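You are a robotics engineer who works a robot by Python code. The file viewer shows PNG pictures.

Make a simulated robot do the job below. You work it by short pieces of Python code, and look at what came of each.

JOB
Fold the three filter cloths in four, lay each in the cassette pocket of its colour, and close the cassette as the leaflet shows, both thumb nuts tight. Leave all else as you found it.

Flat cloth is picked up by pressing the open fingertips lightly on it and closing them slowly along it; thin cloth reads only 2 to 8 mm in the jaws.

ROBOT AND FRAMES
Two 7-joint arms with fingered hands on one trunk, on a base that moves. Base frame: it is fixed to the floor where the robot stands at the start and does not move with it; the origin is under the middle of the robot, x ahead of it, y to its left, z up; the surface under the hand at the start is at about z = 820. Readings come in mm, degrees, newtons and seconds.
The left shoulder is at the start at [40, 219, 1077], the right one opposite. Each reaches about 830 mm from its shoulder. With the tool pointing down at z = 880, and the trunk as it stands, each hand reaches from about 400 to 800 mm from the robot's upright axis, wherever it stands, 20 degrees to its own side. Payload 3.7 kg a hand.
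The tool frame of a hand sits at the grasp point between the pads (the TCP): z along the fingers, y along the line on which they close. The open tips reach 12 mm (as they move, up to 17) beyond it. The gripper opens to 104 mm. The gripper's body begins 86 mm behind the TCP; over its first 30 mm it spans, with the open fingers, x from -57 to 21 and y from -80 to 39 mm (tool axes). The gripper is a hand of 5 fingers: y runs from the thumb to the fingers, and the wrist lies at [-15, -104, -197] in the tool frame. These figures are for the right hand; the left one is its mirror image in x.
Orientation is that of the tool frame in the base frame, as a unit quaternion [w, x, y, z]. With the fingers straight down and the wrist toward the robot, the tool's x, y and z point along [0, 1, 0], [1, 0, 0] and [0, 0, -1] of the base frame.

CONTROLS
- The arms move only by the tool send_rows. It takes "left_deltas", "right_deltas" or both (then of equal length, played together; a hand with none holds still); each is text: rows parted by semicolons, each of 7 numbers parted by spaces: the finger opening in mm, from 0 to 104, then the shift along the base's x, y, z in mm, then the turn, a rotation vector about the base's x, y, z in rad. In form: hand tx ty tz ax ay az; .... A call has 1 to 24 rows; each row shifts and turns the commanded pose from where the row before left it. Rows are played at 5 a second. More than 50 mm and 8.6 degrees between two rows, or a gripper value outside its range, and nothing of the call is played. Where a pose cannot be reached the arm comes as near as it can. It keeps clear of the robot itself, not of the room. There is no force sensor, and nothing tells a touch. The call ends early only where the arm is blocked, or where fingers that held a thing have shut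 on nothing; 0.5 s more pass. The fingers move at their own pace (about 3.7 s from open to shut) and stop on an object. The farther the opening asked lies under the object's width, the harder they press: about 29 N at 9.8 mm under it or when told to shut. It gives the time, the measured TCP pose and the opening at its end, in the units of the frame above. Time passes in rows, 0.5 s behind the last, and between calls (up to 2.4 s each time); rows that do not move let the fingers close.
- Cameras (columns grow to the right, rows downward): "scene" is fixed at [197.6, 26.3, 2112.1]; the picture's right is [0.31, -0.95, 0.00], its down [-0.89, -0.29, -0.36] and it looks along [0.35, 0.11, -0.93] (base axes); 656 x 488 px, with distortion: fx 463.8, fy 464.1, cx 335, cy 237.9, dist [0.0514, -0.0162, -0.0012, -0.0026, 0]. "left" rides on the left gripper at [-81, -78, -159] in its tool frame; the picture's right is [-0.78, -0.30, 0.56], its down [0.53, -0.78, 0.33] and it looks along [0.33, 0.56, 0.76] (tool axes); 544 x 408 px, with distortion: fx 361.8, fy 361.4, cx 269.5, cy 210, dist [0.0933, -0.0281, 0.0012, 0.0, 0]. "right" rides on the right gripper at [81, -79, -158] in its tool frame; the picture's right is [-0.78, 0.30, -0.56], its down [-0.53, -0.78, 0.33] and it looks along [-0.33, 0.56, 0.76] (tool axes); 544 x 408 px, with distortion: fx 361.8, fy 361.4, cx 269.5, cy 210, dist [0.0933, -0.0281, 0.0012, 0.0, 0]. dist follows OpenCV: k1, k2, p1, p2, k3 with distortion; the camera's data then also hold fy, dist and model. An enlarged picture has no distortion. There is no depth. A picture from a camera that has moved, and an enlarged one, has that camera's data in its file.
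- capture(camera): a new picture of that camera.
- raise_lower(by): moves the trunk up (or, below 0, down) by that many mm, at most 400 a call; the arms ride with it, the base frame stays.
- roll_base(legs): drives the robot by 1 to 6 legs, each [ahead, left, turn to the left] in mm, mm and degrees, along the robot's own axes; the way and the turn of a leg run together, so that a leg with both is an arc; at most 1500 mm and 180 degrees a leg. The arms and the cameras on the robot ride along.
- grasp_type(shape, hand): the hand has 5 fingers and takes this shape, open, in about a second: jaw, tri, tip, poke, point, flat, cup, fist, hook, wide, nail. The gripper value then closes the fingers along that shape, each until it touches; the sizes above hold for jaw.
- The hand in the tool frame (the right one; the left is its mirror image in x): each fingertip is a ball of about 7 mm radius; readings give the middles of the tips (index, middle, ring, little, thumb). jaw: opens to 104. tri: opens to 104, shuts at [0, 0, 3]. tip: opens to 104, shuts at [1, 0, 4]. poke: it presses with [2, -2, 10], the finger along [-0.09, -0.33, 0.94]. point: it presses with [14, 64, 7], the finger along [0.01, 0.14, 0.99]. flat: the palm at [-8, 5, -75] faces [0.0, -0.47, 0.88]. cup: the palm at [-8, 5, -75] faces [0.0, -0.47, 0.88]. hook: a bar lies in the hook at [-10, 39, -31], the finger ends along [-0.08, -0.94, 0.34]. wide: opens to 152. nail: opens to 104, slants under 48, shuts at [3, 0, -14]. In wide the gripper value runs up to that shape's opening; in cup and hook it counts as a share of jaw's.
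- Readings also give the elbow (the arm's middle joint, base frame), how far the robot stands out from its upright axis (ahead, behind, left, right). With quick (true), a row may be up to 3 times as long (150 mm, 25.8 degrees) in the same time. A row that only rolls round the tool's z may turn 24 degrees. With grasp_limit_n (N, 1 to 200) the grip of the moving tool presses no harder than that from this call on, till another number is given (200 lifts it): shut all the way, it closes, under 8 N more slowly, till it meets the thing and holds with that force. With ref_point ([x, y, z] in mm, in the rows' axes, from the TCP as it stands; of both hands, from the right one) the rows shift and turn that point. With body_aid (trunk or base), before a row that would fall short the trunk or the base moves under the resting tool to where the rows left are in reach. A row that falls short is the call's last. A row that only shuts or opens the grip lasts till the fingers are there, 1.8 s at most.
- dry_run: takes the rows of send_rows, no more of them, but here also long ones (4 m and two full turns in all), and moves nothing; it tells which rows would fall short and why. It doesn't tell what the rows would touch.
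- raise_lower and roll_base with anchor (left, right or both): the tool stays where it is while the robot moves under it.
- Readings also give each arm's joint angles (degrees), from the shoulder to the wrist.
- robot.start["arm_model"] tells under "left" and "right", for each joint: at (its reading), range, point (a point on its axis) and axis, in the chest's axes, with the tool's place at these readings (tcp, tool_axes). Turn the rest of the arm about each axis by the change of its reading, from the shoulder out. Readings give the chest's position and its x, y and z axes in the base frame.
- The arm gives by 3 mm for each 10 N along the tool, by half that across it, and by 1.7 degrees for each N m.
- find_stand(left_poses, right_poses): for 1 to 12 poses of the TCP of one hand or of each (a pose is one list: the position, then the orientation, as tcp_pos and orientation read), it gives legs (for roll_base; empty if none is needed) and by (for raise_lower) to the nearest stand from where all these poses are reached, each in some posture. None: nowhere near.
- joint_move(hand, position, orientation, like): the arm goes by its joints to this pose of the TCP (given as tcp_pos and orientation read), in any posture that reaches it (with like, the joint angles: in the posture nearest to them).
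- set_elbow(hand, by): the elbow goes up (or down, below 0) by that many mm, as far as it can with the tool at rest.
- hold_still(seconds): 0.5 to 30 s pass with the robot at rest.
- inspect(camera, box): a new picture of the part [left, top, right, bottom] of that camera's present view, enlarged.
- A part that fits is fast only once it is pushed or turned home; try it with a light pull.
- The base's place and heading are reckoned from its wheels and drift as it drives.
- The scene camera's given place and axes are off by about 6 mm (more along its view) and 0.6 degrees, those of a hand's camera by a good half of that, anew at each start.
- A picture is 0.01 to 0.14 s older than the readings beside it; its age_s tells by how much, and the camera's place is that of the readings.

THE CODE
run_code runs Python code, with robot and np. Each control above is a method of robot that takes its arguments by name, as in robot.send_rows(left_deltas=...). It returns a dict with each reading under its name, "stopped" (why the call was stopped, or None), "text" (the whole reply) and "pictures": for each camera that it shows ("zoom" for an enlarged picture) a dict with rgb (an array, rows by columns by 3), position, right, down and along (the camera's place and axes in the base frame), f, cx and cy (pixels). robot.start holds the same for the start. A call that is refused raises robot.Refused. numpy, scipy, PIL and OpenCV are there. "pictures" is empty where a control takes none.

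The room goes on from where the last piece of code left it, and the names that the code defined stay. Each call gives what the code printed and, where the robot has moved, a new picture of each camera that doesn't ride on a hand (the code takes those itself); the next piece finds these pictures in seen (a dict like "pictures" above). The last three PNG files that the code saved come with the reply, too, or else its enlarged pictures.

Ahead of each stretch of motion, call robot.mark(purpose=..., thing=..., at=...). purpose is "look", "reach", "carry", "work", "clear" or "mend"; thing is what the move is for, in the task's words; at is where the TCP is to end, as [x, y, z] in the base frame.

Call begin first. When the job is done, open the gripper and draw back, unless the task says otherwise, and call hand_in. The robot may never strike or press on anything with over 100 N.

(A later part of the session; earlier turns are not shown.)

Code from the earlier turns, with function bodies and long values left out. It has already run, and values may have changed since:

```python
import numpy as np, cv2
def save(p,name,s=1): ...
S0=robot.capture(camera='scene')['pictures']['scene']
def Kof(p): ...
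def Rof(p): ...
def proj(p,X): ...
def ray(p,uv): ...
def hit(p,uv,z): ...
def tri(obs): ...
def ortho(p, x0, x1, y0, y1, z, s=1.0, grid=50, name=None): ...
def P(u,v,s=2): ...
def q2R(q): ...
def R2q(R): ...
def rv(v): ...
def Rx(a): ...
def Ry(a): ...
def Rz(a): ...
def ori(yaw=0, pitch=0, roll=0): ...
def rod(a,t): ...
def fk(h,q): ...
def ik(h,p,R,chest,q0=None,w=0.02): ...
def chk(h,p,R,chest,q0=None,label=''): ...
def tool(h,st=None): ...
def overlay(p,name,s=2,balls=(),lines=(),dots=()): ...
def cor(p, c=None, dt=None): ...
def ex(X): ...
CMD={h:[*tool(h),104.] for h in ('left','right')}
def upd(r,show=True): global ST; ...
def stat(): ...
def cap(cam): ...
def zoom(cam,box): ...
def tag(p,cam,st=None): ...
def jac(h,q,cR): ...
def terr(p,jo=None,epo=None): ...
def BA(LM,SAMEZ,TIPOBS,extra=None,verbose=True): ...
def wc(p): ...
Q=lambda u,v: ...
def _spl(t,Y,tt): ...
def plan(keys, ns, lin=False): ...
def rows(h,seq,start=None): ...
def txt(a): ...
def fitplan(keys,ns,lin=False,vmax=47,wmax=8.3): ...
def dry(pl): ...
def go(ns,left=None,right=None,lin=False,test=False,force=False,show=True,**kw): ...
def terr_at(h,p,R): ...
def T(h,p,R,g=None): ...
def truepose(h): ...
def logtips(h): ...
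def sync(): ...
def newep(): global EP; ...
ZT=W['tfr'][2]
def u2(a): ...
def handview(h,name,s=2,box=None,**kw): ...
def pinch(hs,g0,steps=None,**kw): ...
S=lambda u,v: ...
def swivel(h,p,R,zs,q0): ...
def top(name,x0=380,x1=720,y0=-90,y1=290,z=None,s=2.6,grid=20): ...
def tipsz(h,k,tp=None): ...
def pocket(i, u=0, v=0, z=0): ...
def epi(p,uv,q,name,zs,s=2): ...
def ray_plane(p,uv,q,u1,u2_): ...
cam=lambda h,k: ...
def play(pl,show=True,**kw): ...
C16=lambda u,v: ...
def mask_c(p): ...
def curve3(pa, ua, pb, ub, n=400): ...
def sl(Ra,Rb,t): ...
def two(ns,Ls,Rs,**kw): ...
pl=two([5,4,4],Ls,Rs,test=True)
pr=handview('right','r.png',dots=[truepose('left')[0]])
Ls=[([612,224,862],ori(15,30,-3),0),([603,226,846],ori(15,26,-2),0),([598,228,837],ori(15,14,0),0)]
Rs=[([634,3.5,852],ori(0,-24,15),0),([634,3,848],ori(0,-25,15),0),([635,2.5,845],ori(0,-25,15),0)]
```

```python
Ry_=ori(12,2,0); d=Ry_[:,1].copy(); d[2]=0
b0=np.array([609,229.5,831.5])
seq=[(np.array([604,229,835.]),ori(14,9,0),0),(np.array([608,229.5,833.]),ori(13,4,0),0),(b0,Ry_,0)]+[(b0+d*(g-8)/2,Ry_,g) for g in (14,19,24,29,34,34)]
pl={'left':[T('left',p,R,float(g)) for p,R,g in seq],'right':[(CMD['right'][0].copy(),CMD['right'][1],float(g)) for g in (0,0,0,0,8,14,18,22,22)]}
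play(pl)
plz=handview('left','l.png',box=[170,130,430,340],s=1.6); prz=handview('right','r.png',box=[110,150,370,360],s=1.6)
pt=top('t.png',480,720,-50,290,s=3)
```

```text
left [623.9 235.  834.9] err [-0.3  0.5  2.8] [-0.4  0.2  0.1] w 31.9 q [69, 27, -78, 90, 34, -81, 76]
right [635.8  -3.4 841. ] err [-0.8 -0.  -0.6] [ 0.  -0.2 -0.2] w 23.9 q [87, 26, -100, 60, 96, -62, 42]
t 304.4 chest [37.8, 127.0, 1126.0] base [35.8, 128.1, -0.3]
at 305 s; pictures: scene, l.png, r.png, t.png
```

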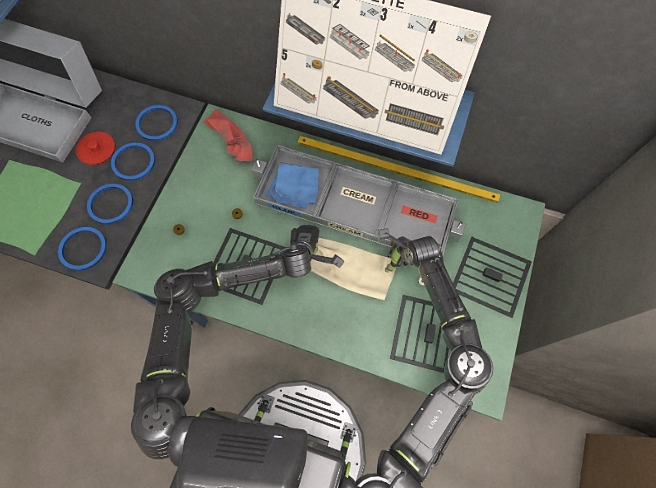

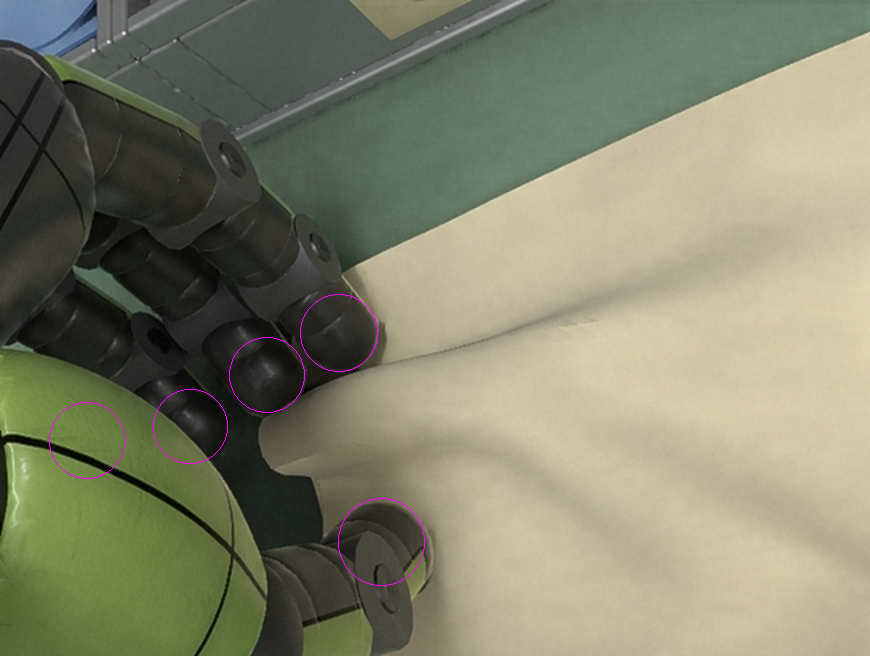

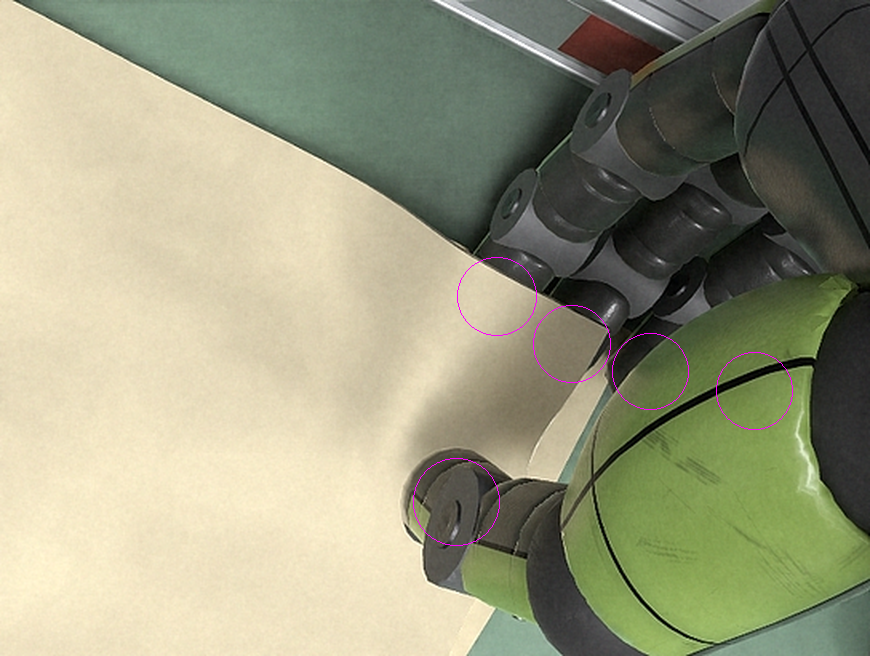

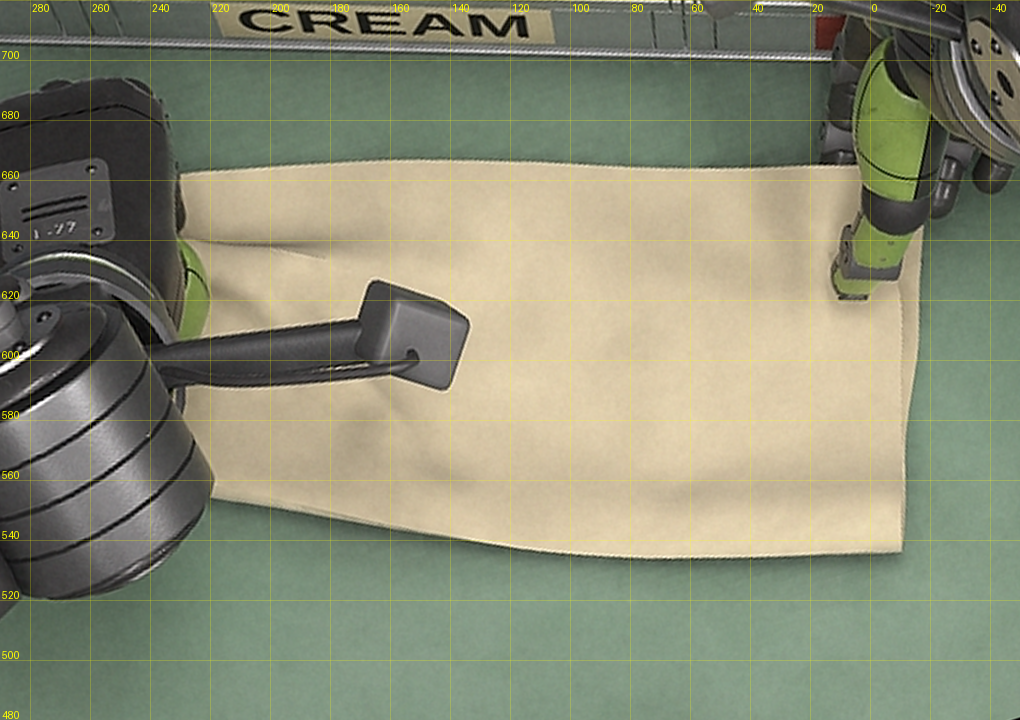

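```python
b1=b0+d*13
seq=[(b1-d*(g-34)/2,Ry_,g) for g in (39,44,49,52,52)]
rp,rR=CMD['right'][0].copy(),CMD['right'][1]
pl={'left':[T('left',p,R,float(g)) for p,R,g in seq],'right':[(rp+np.array(q,float),rR,26.) for q in ((1,-4,0),(3,-12,1),(4,-22,2),(4,-32,5),(2,-42,12))]}
play(pl,show=False)
robot.mark(purpose='clear',thing='cream filter cloth',at=[590,190,930])
go([3,6],left=[(CMD['left'][0]+[0,0,30],Ry_,52),(np.array([590,215,935.]),ori(-50,1,0),46)],right=[(CMD['right'][0]+[-8,-20,35],ori(0,-15,15),28),(np.array([580,-130,950.]),ori(10,5,15),30)])
pt=top('t.png',480,720,-50,290,s=3)
pl_=handview('left','l.png'); pr=handview('right','r.png')
```

```text
STOPPED: stopped in row 3 (left hand): the held thing left the tool; the commanded pose is now the measured one
MSG ['stopped in row 3 (left hand): the held thing left the tool; the commanded pose is now the measured one']
left [615.  232.9 859.5] err [0. 0. 0.] [0. 0. 0.] w 51.1 q [71, 28, -77, 94, 36, -84, 76]
right [631.7 -64.1 885.2] err [0. 0. 0.] [0. 0. 0.] w 30.4 q [92, 40, -100, 76, 90, -57, 44]
t 307.2 chest [39.1, 126.7, 1126.8] base [35.9, 128.1, -0.3]
Traceback (most recent call last):
  File "code124", line 7, in <module>
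    go([3,6],left=[(CMD['left'][0]+[0,0,30],Ry_,52),(np.array([590,215,935.]),ori(-50,1,0),46)],right=[(CMD['right'][0]+[-8,-20,35],ori(0,-15,15),28),(np.array([580,-130,950.]),ori(10,5,15),30)])
    ~~^^^^^^^^^^^^^^^^^^^^^^^^^^^^^^^^^^^^^^^^^^^^^^^^^^^^^^^^^^^^^^^^^^^^^^^^^^^^^^^^^^^^^^^^^^^^^^^^^^^^^^^^^^^^^^^^^^^^^^^^^^^^^^^^^^^^^^^^^^^^^^^^^^^^^^^^^^^^^^^^^^^^^^^^^^^^^^^^^^^^^^^^^^^^^
  File "code15", line 60, in go
    return play(pl,show,**kw)
  File "code71", line 12, in play
    stat(); raise Exception('stopped or short, off %.1f'%off)
            ^^^^^^^^^^^^^^^^^^^^^^^^^^^^^^^^^^^^^^^^^^^^^^^^^
Exception: stopped or short, off 105.9
at 307 s; pictures: scene
```

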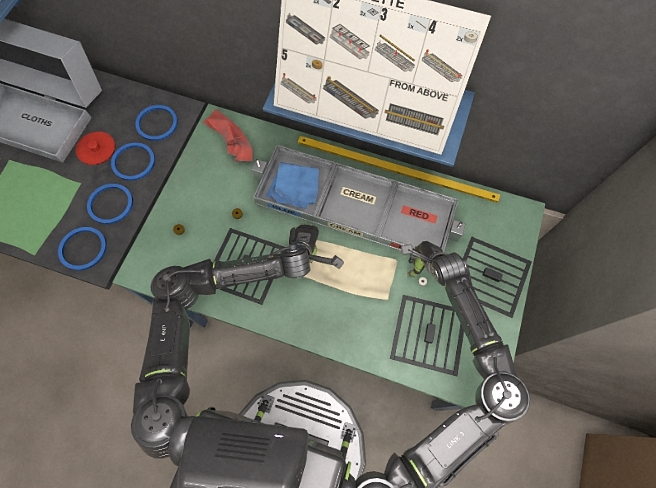

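```python
CMD['left'][2]=51.; CMD['right'][2]=30.
go([7],left=[(np.array([590,215,935.]),ori(-50,1,0),46)],right=[(np.array([580,-130,950.]),ori(10,5,15),30)])
pt=top('t.png',480,720,-50,290,s=3)
pl_=handview('left','l.png'); pr=handview('right','r.png')
```

```text
left [590.1 215.6 935.4] err [0.1 0.6 0.4] [-0.2 -0.2 -0.1] w 46.8 q [78, 37, -71, 92, 79, -63, 2]
right [ 579.7 -130.6  950.4] err [-0.3 -0.6  0.4] [-0.2  0.  -0.3] w 32.2 q [95, 66, -96, 103, 82, -45, 35]
t 310.3 chest [38.2, 126.3, 1125.9] base [35.8, 128.1, -0.3]
at 310 s; pictures: scene, t.png, l.png, r.png
```

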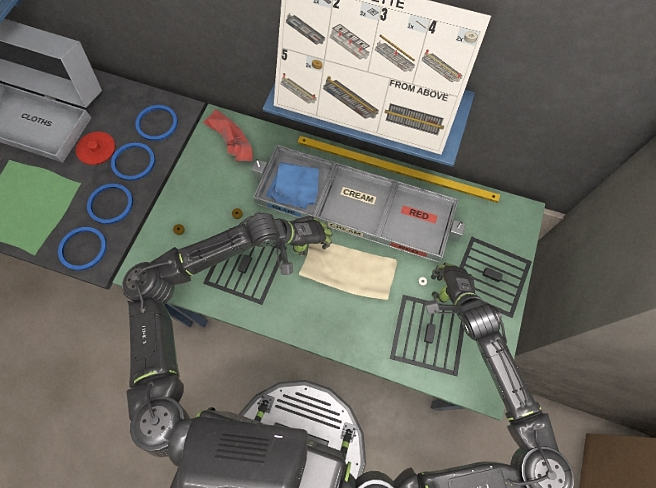

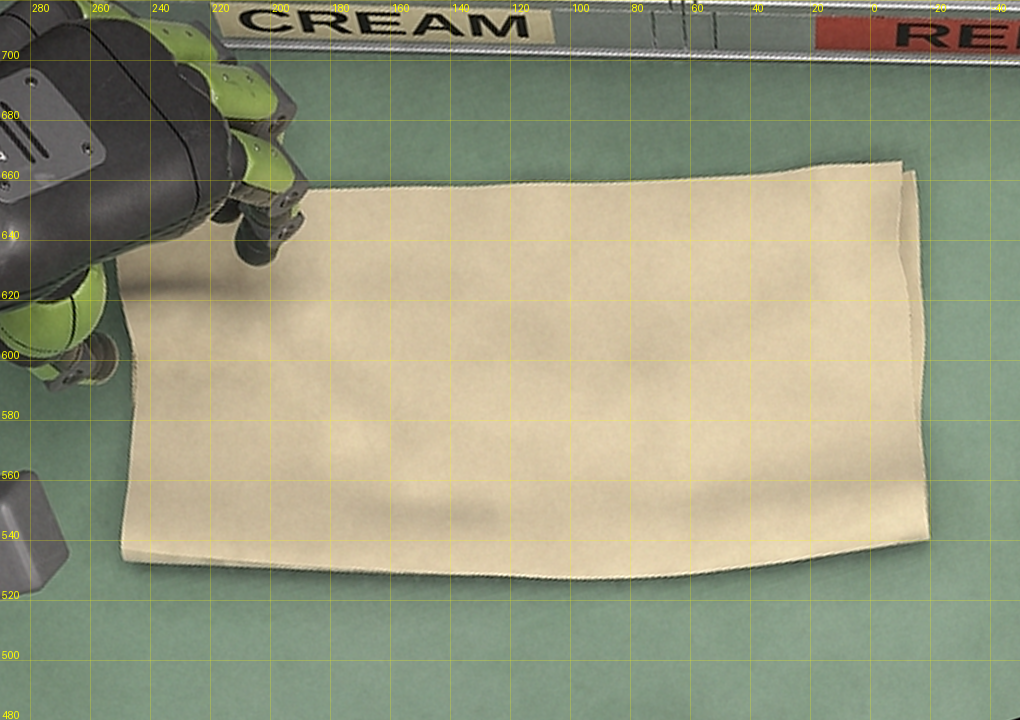

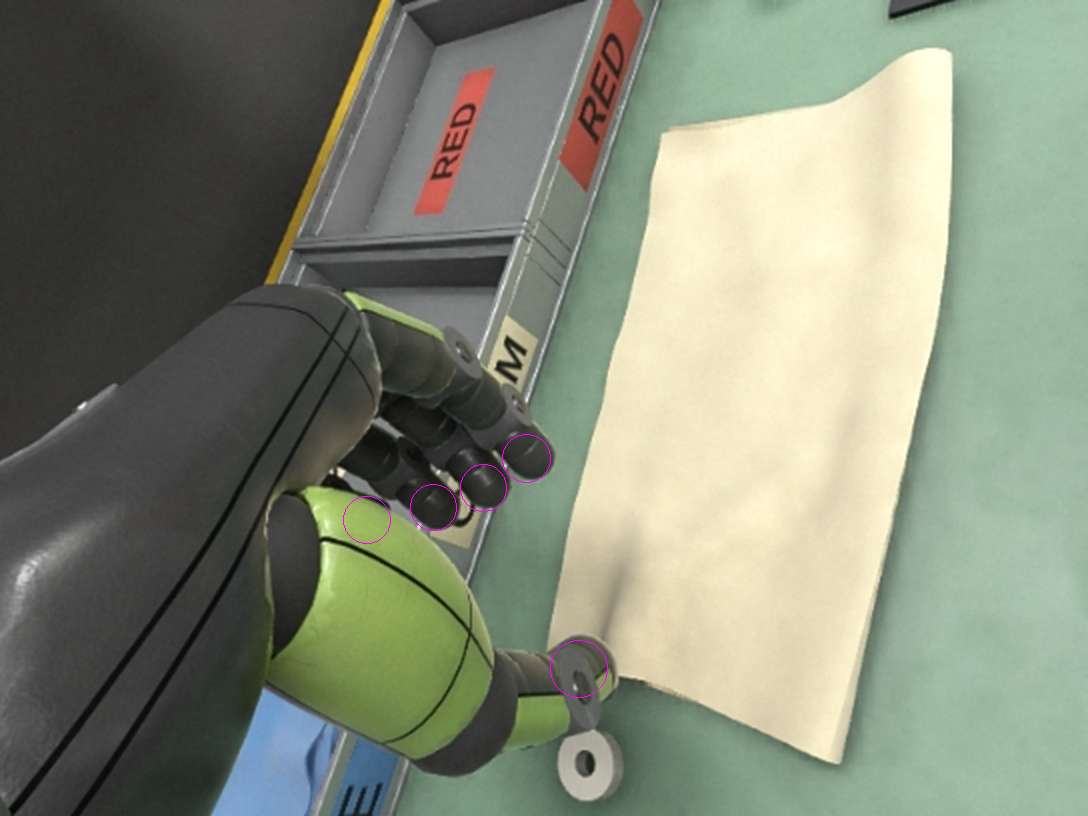

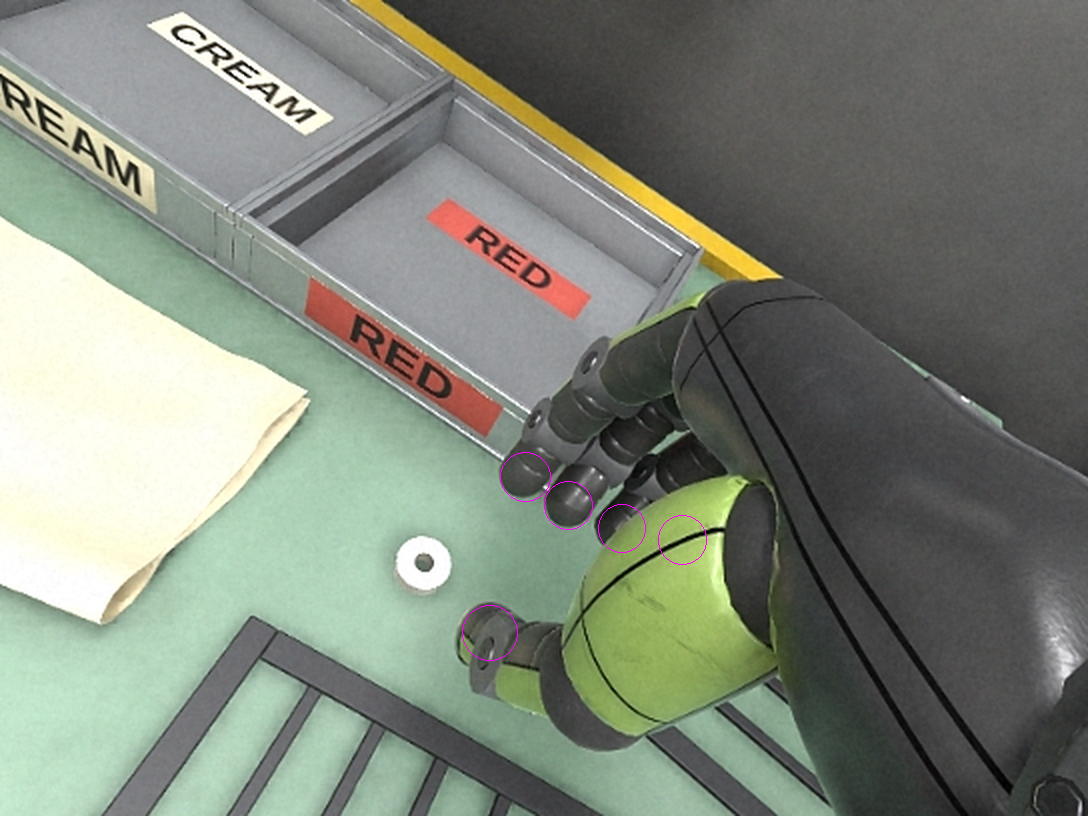

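```python
robot.mark(purpose='reach',thing='middle of the half-folded cream cloth',at=[601,124,830])
Rm=ori(-84,1,0); cm=np.array([601,123.8,830.])
go([5,3],left=[T('left',cm+[0,6,32],Rm,44),T('left',cm,Rm,44)])
pl_=handview('left','l0.png')
pinch(['left'],44,grasp_limit_n=7); logtips('left')
pl_=handview('left','l.png')
pt=top('t.png',480,720,-50,290,s=3)
```

```text
left [604.2 126.  833.2] err [ 0.4 -0.1  3.2] [-0.1 -0.1 -0.2] w 45.3 q [70, 16, -71, 60, 95, -64, -49]
right [ 579.1 -130.9  951.1] err [-0.9 -0.9  1.1] [-0.2 -0.2 -0.2] w 32.2 q [95, 66, -96, 103, 82, -45, 36]
t 312.5 chest [37.6, 125.7, 1127.0] base [35.8, 128.1, -0.3]
left [603.9 125.4 831.8] err [ 0.1 -0.7  1.8] [-0.4 -0.1 -0.2] w 21.1 q [70, 16, -71, 60, 95, -64, -49]
right [ 579.6 -131.   950.7] err [-0.4 -1.   0.7] [-0.2  0.  -0.3] w 32.2 q [95, 66, -96, 103, 82, -45, 36]
t 315.1 chest [38.1, 125.5, 1126.9] base [35.8, 128.1, -0.3]
left jaw 21.1 [[-5.8, 14.2, 2.9], [10.6, 16.4, 3.4], [28.0, 13.7, -0.4], [43.0, 15.4, -11.9], [-0.1, -10.0, 1.0]]
at 315 s; pictures: scene, l0.png, l.png, t.png
```

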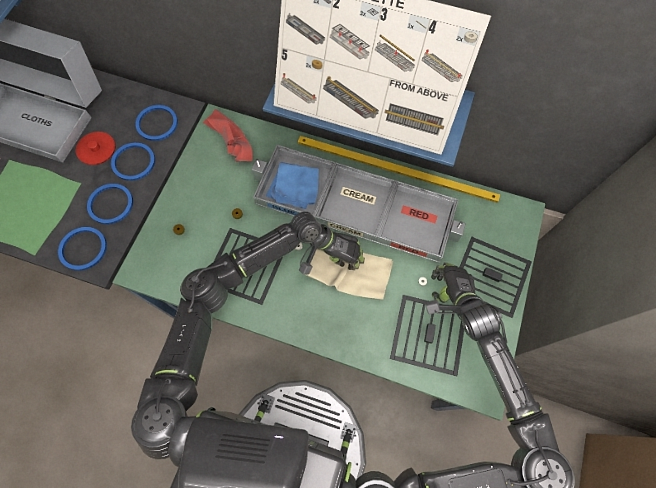

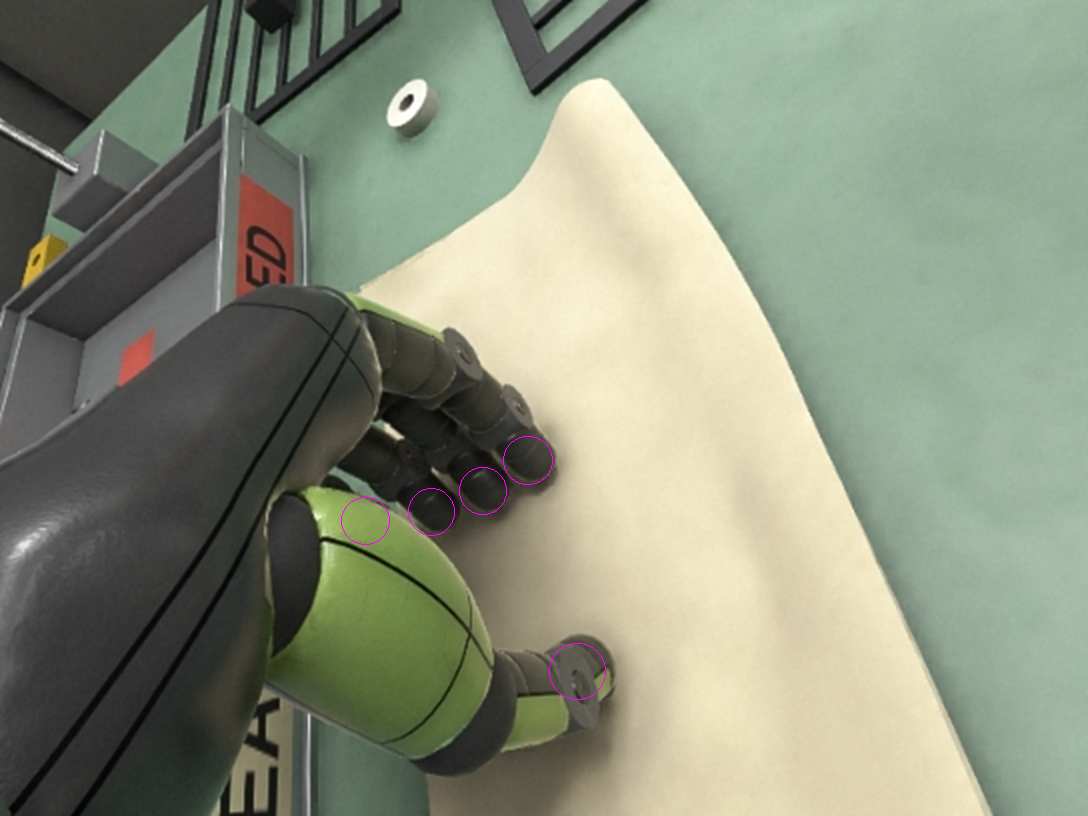

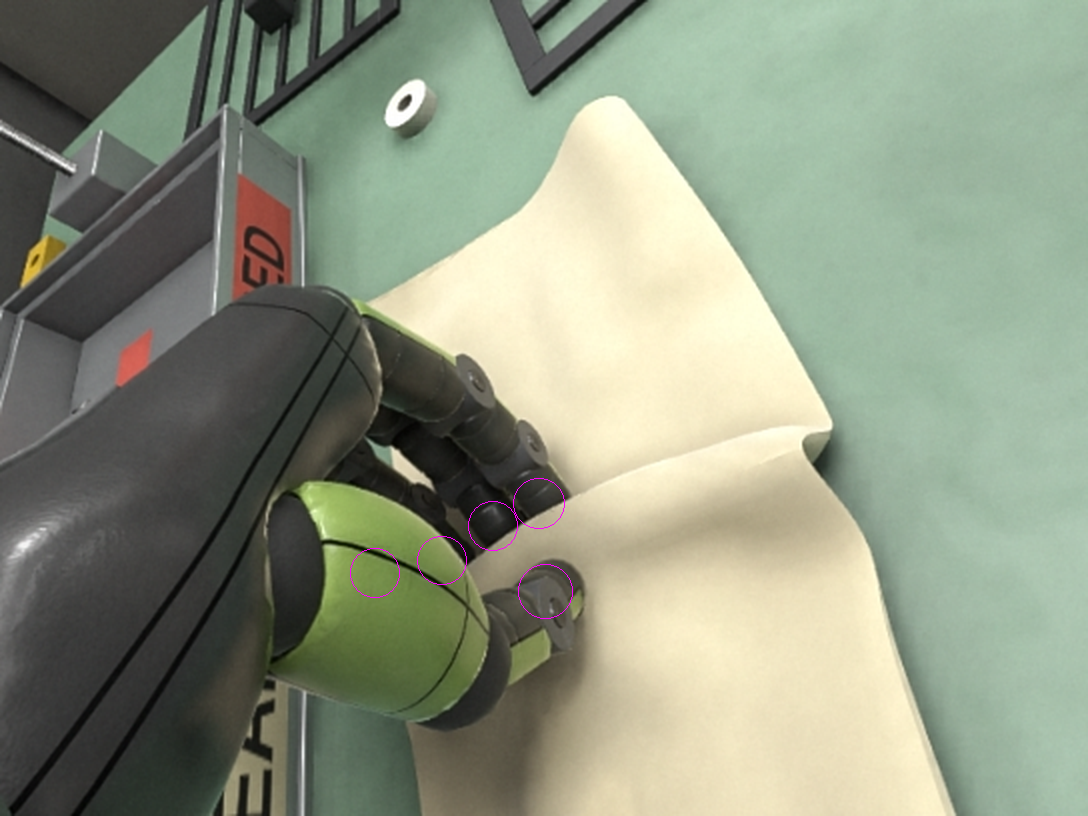

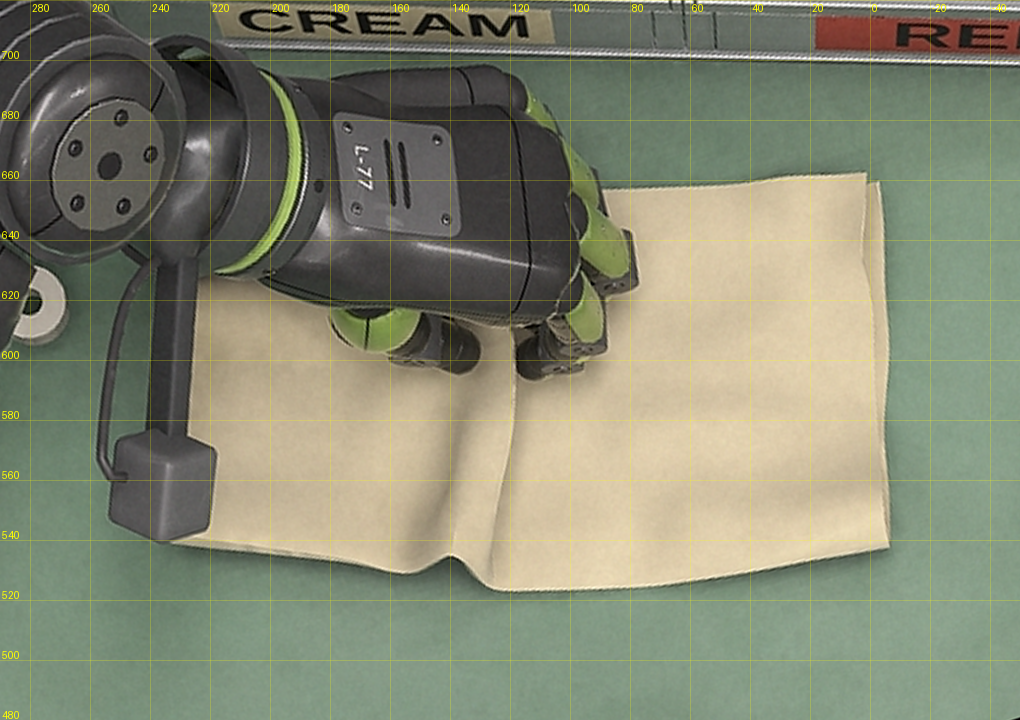

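```python
plz=zoom('left',[350,170,470,300]); save(plz,'lz.png',1.6)
uv=proj(wc(S0),np.array([535,135,825.])); psz=zoom('scene',[uv[0]-22,uv[1]-22,uv[0]+22,uv[1]+11]); save(psz,'z.png',1.6)
prz=handview('right','r.png')
```

```text
at 315 s; pictures: lz.png, z.png, r.png
```

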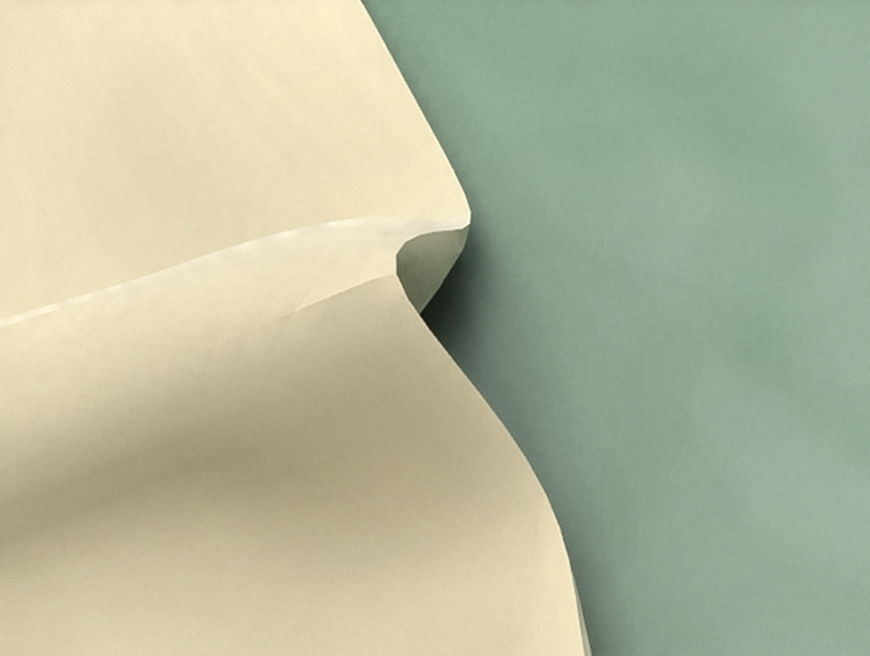

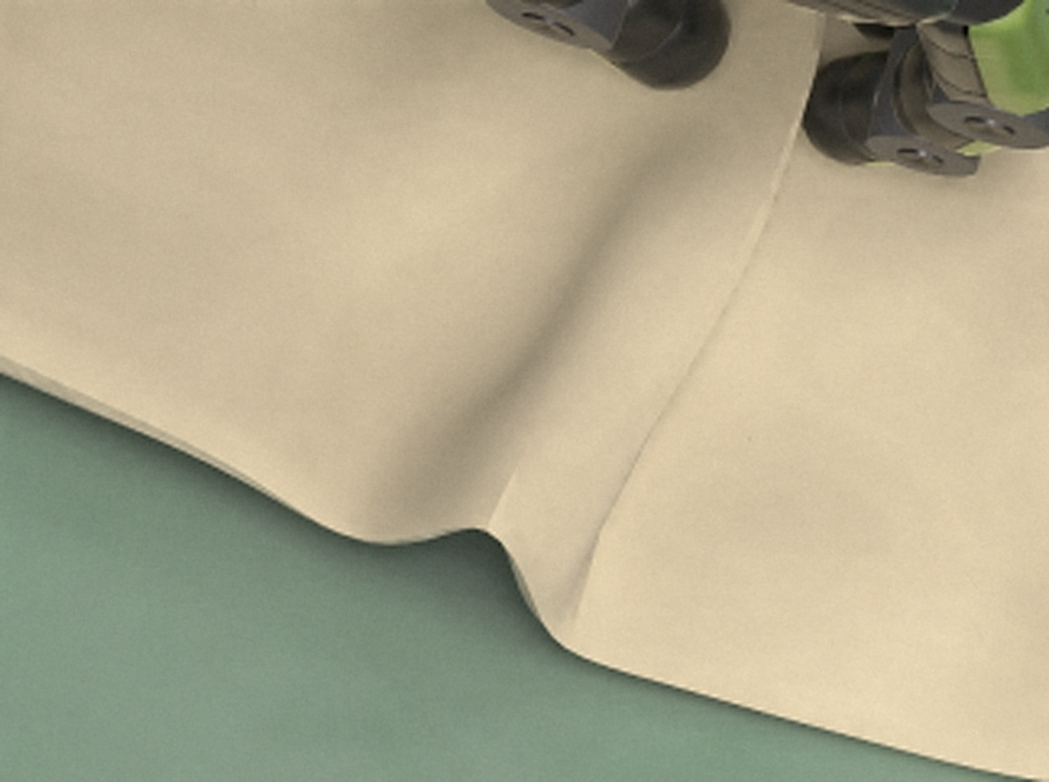

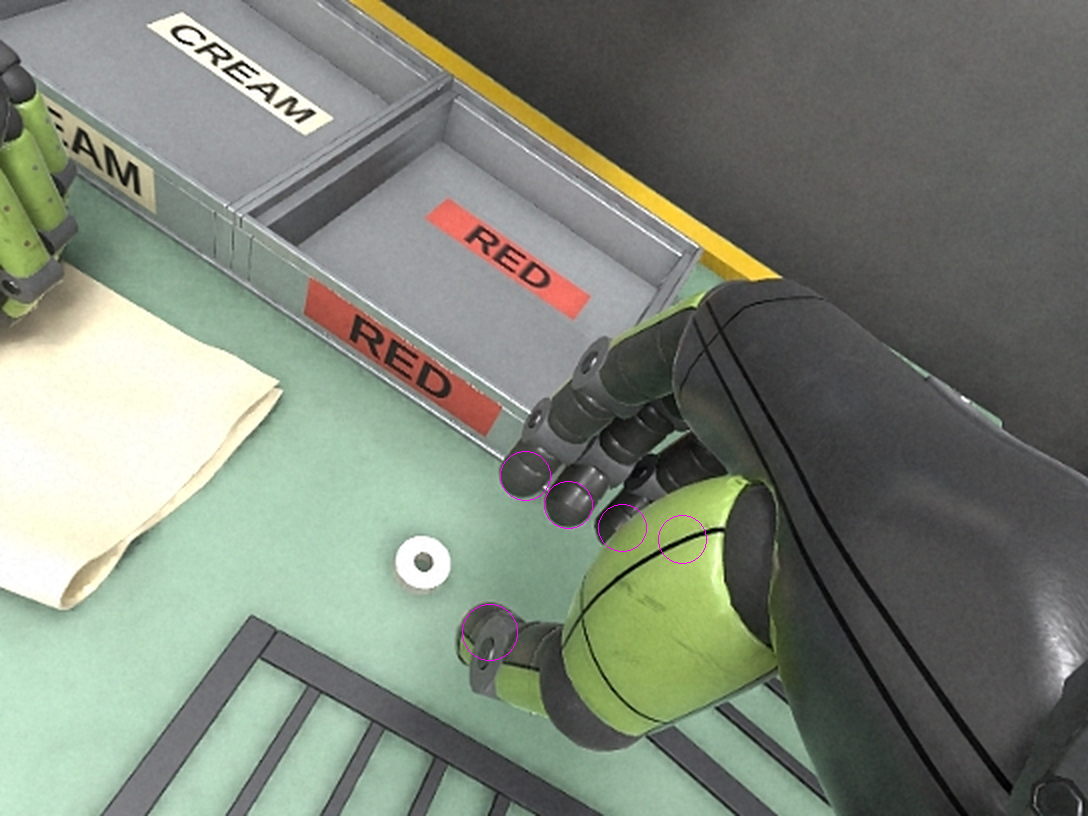

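```python
a_,b_=wc(plz),wc(psz)
pts=[tri([(a_,S(*a)),(b_,S(*b))]) for a,b in [((468,215),(575,652)),((440,231),(535,600)),((405,243),(505,548)),((397,272),(483,528)),((545,490),(385,544))]]
for p in pts: print(p)
plf=cap('left'); e=tri([(wc(plf),P(615,97)),(wc(pt),proj(wc(pt),np.array([537,-6,ZT+2])))]); print('right end',e)
print(hit(wc(plf),P(955,812),ZT+6))
```

```text
(array([520.3, 123.4, 828.1]), array([0.3, 0.3]))
(array([521.9, 129. , 839.8]), array([0.3, 0.3]))
(array([523.9, 133.6, 850.6]), array([0.6, 0.6]))
(array([524.9, 136.6, 852.9]), array([0.4, 0.4]))
(array([524.8, 149.4, 831.2]), array([0.8, 0.8]))
right end (array([532.4,  -5.6, 836.5]), array([0.5, 0.5]))
[532.62491605 197.1845847  821.38248229]
at 315 s; pictures: none, as the robot has not moved
```

```python
robot.mark(purpose='mend',thing='middle of the half-folded cream cloth',at=[560,114,850])
dy=Rm[:,1].copy(); dy[2]=0
pl={'left':[T('left',cm+[0,0,1]-dy*s_,Rm,float(g)) for g,s_ in ((26,0),(31,0.5),(36,1),(41,1.5),(46,2),(48,2))]}
play(pl,show=False)
try:
    go([3],left=[T('left',cm+[-8,-3,28],ori(-86,1,0),44)])
except Exception as e: print(e)
pl_=handview('left','l.png')
pt=top('t.png',480,720,-50,290,s=3)
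```

```text
STOPPED: stopped in row 3 (left hand): the held thing left the tool; the commanded pose is now the measured one
MSG ['stopped in row 3 (left hand): the held thing left the tool; the commanded pose is now the measured one']
left [595.6 123.6 858.5] err [0. 0. 0.] [0. 0. 0.] w 42.5 q [72, 17, -70, 64, 95, -67, -47]
right [ 579.6 -130.9  950.7] err [-0.4 -0.9  0.7] [-0.2  0.  -0.3] w 32.2 q [95, 66, -96, 103, 82, -45, 36]
t 318.6 chest [38.3, 125.7, 1126.9] base [35.8, 128.1, -0.3]
stopped or short, off 0.8
at 319 s; pictures: scene, l.png, t.png
```

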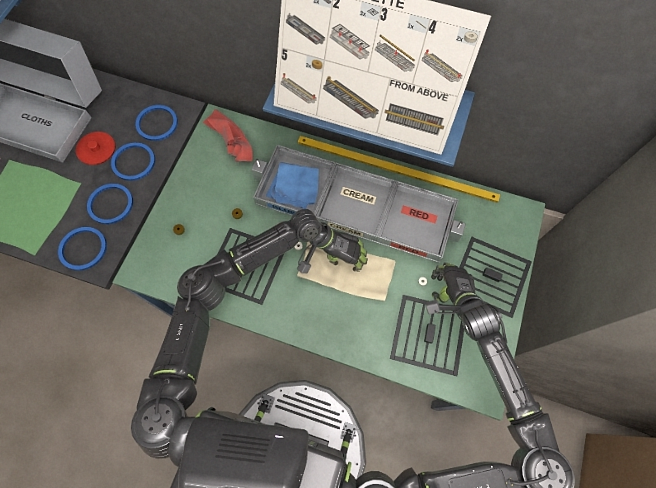

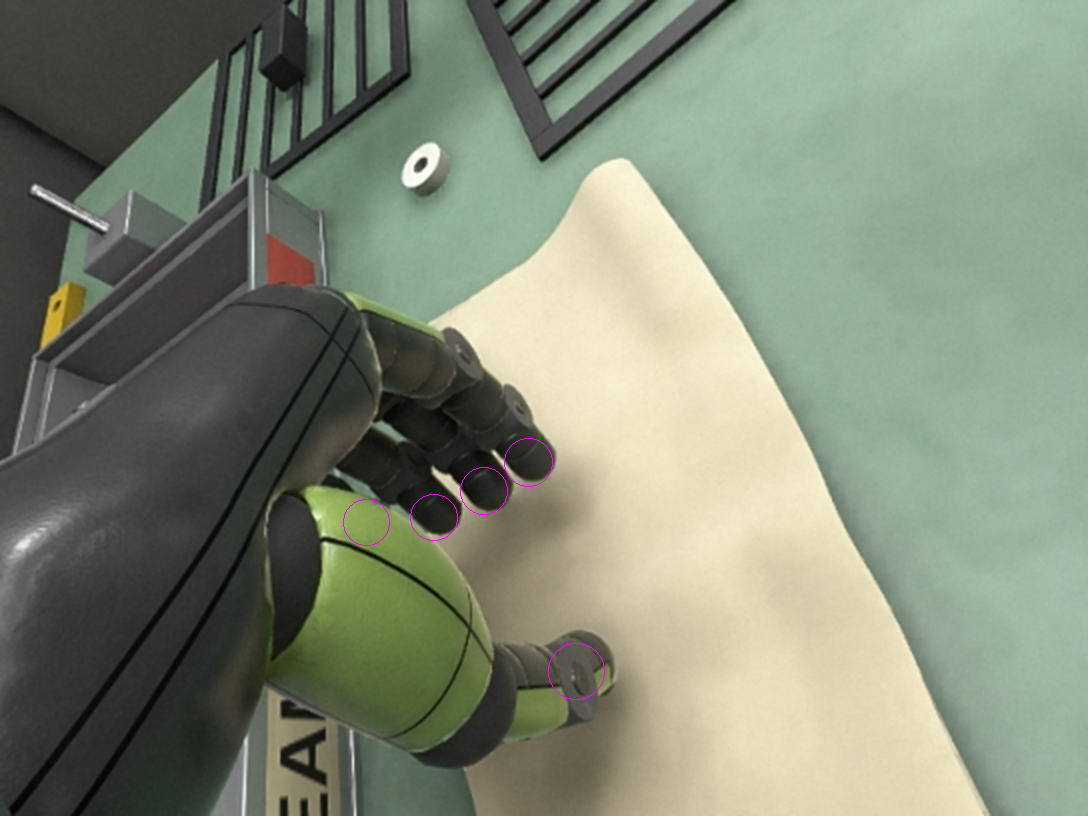

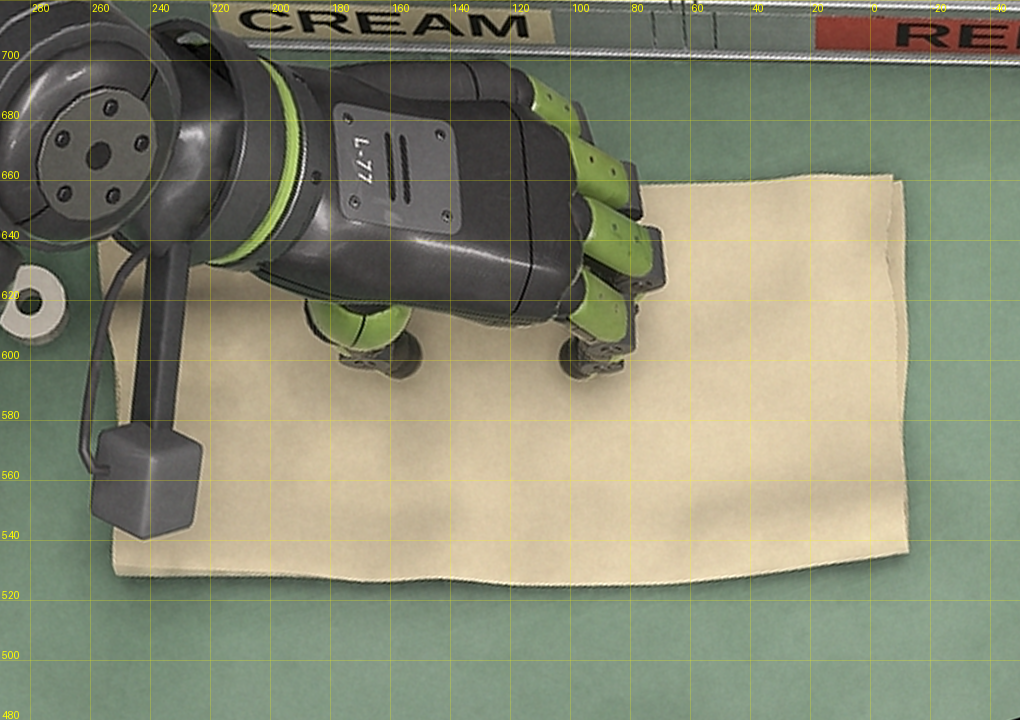

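```python
robot.mark(purpose='work',thing='cream filter cloth: start the second crease at the hem',at=[550,124,830])
CMD['left'][2]=42.
R1=ori(-86,1,0); c1=np.array([550,124,830.])
go([3,3],left=[T('left',c1+[6,0,24],R1,38),T('left',c1,R1,38)])
pinch(['left'],38,steps=[34,30,26,22,18,14],grasp_limit_n=7); logtips('left')
pl_=handview('left','l.png')
pt=top('t.png',480,720,-50,290,s=3)
```

```text
left [553.  125.6 833.8] err [ 0.1 -0.5  3.8] [-0.1 -0.4  0.2] w 37.8 q [67, 22, -71, 77, 90, -63, -40]
right [ 579.2 -130.9  951. ] err [-0.8 -0.9  1. ] [-0.2 -0.2 -0.2] w 32.2 q [95, 66, -96, 102, 82, -45, 36]
t 320.2 chest [37.4, 126.1, 1127.1] base [35.8, 128.1, -0.3]
left [553.  125.3 832.1] err [ 0.1 -0.8  2.1] [-0.  -0.2  0.2] w 18.9 q [67, 22, -72, 77, 90, -63, -40]
right [ 579.5 -131.   950.7] err [-0.5 -1.   0.7] [-0.2  0.  -0.3] w 32.2 q [95, 66, -96, 103, 82, -45, 36]
t 322.2 chest [37.9, 126.0, 1127.0] base [35.8, 128.1, -0.3]
left jaw 18.9 [[-6.3, 12.9, 2.5], [11.8, 16.0, 2.4], [28.2, 12.7, 0.9], [42.1, 13.7, -11.6], [-1.1, -10.0, 0.9]]
at 323 s; pictures: scene, l.png, t.png
```

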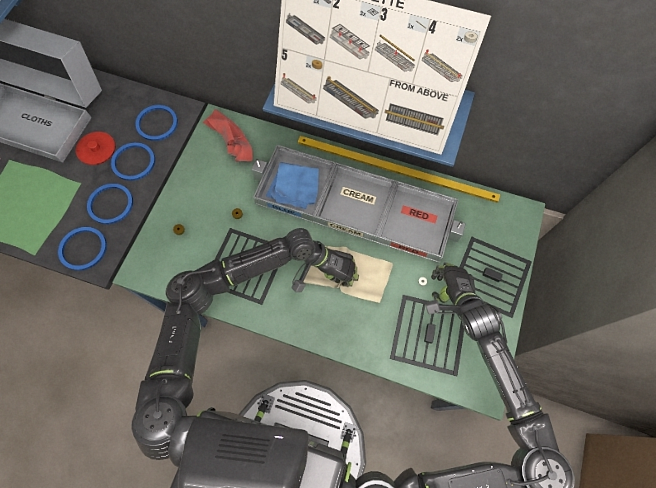

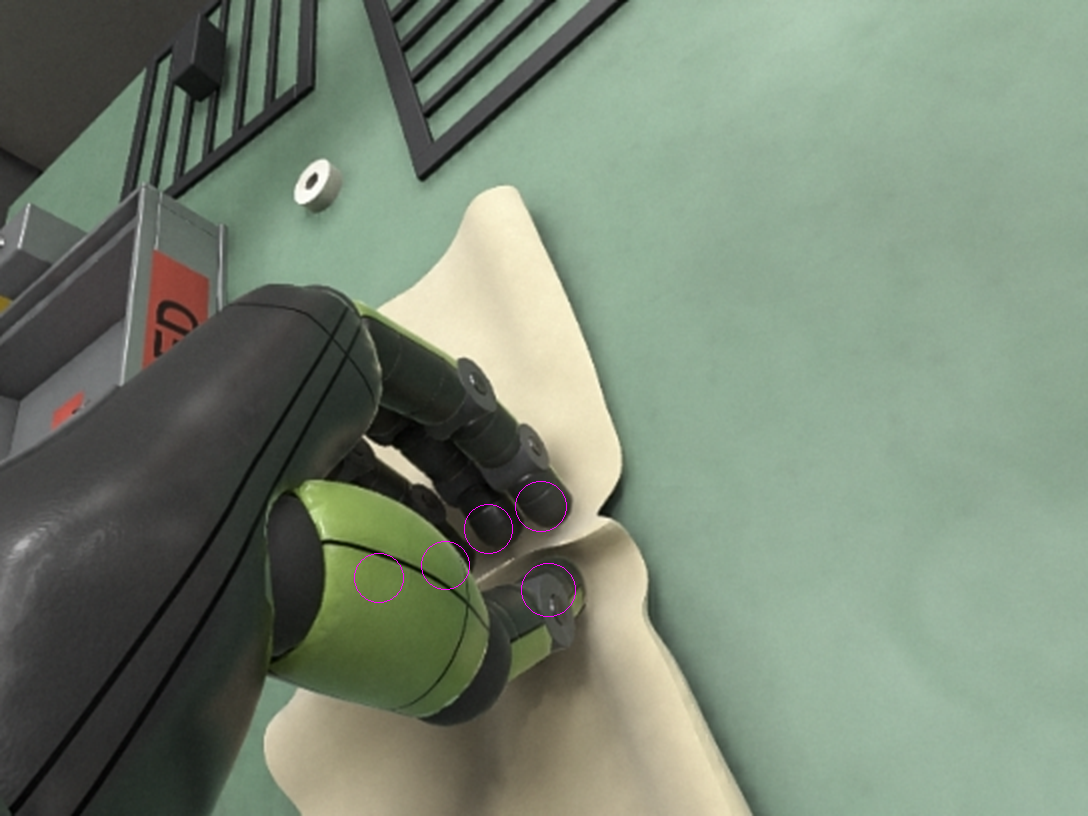

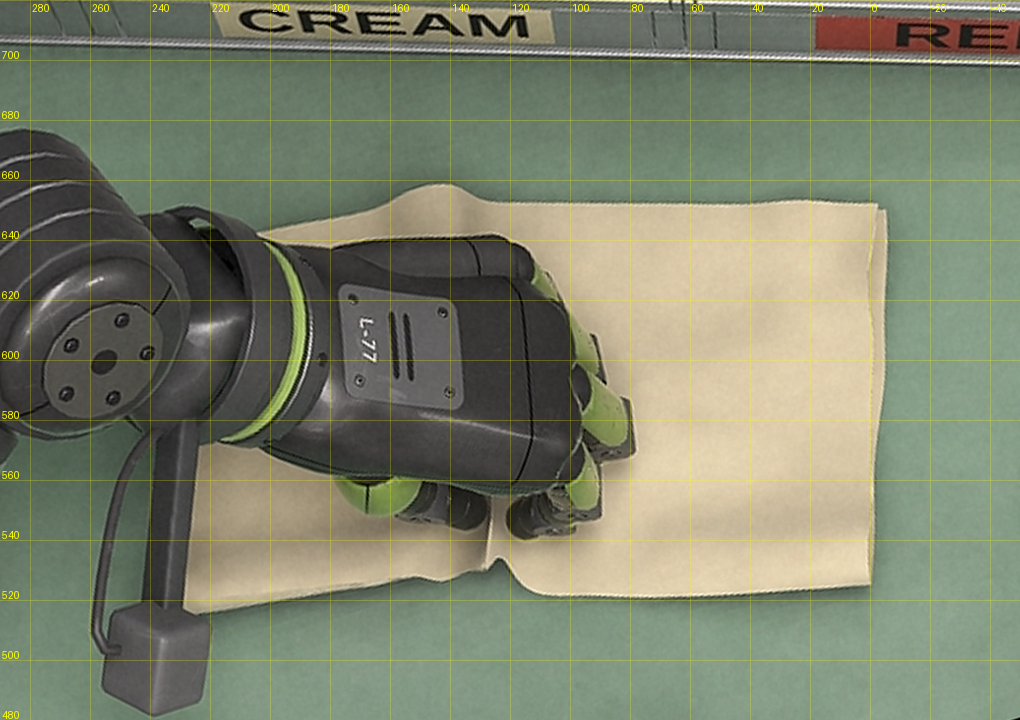

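```python
robot.mark(purpose='reach',thing='middle of the half-folded cream cloth',at=[598,131,830])
R2=ori(-90,1,0); c2=np.array([597,131,830.])
def safe(f,*a,**k):
    try: return f(*a,**k)
    except Exception as e: print('EXC',e)
pl={'left':[T('left',c1+[0,0,z_],R1,float(g)) for z_,g in ((5,20),(10,26))]+[T('left',c1+(c2-c1)*t+[0,0,z_],sl(R1,R2,t),float(g)) for t,z_,g in ((.15,15,31),(.45,17,35),(.8,16,36),(1,12,36))]}
safe(play,pl)
pl_=handview('left','l.png')
pt=top('t.png',480,720,-50,290,s=3)
```

```text
left [599.5 132.4 842.6] err [-0.2 -0.9  0.6] [-0. -0. -0.] w 36.0 q [70, 15, -68, 59, 96, -70, -56]
right [ 579.9 -130.9  950.4] err [-0.1 -0.9  0.4] [-0.2  0.  -0.3] w 32.2 q [95, 66, -96, 103, 82, -45, 36]
t 324.4 chest [38.6, 125.7, 1127.0] base [35.8, 128.1, -0.3]
at 324 s; pictures: scene, l.png, t.png
```

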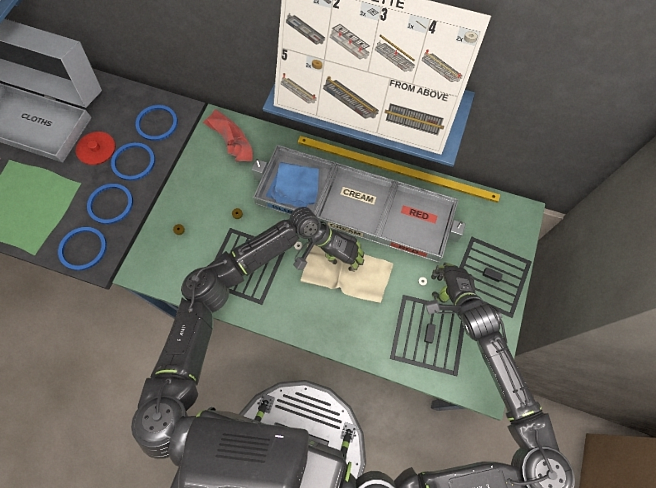

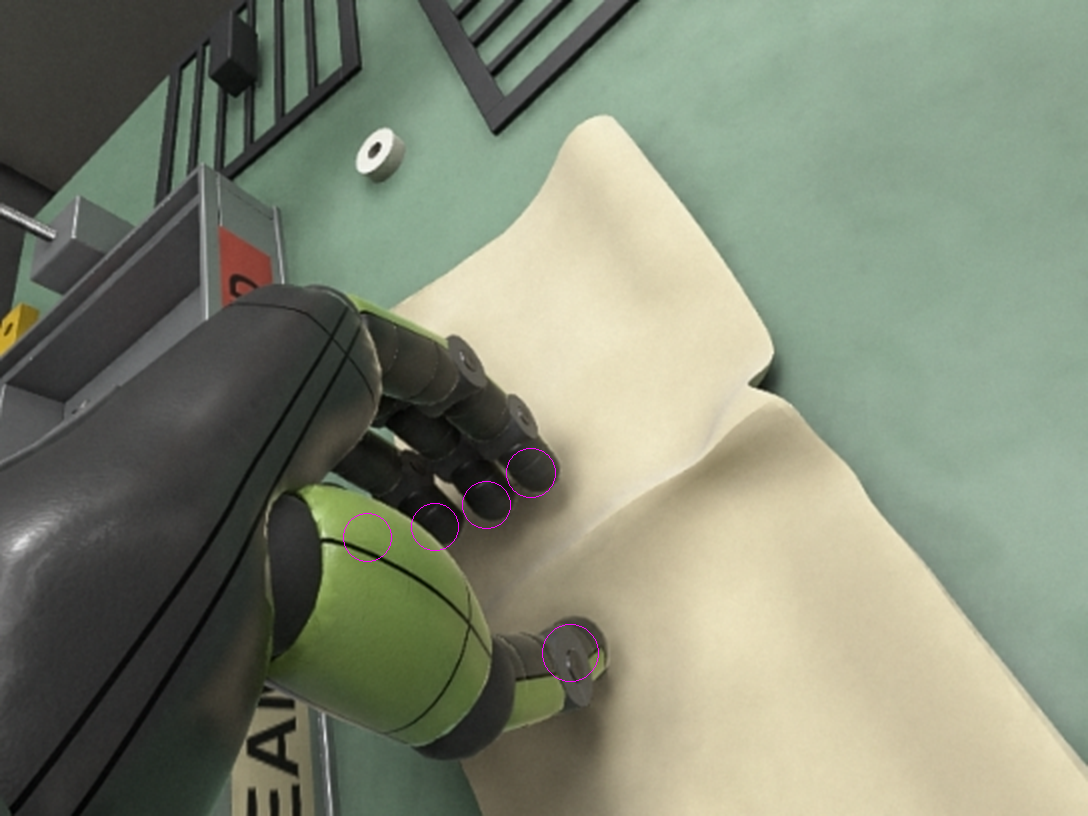

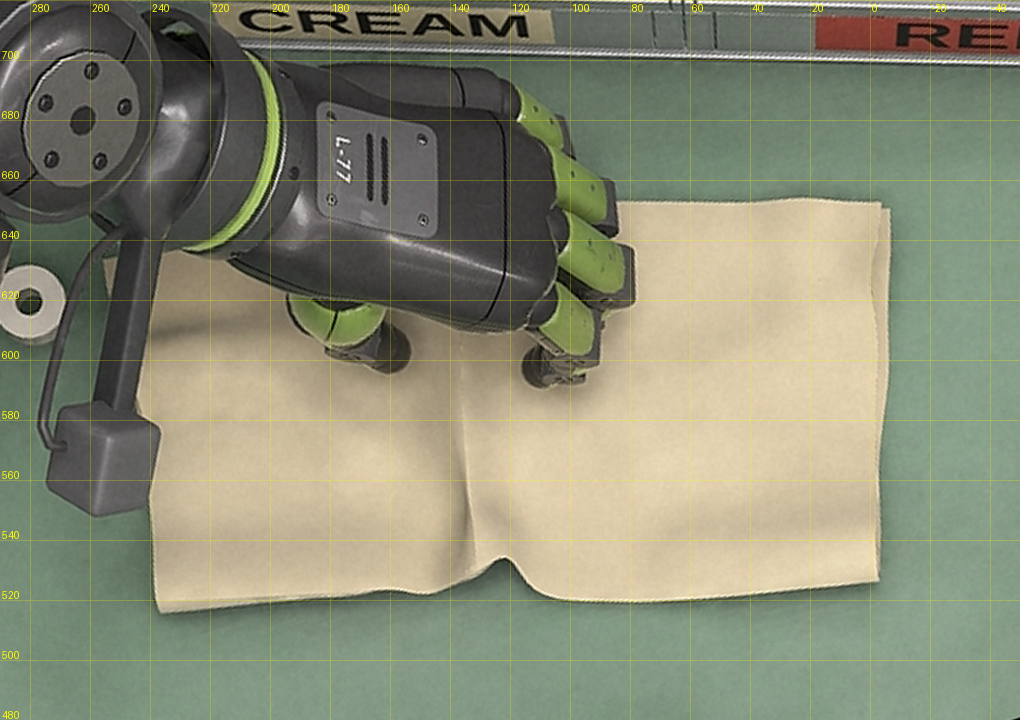

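```python
plz=zoom('left',[310,130,470,280]); 
def enh(p,name,s=1.6):
    g=p['rgb'].astype(np.float32).mean(2); g=cv2.GaussianBlur(g,(0,0),1.5); lo,hi=np.percentile(g[mask_c(p)],[1,99.5]); save(np.clip((g-lo)/(hi-lo)*255,0,255).astype(np.uint8),name,s)
enh(plz,'lz.png')
uv=proj(wc(S0),np.array([550,130,825.])); psz=zoom('scene',[uv[0]-27,uv[1]-22,uv[0]+27,uv[1]+18]); enh(psz,'z.png')
```

```text
at 324 s; pictures: lz.png, z.png
```

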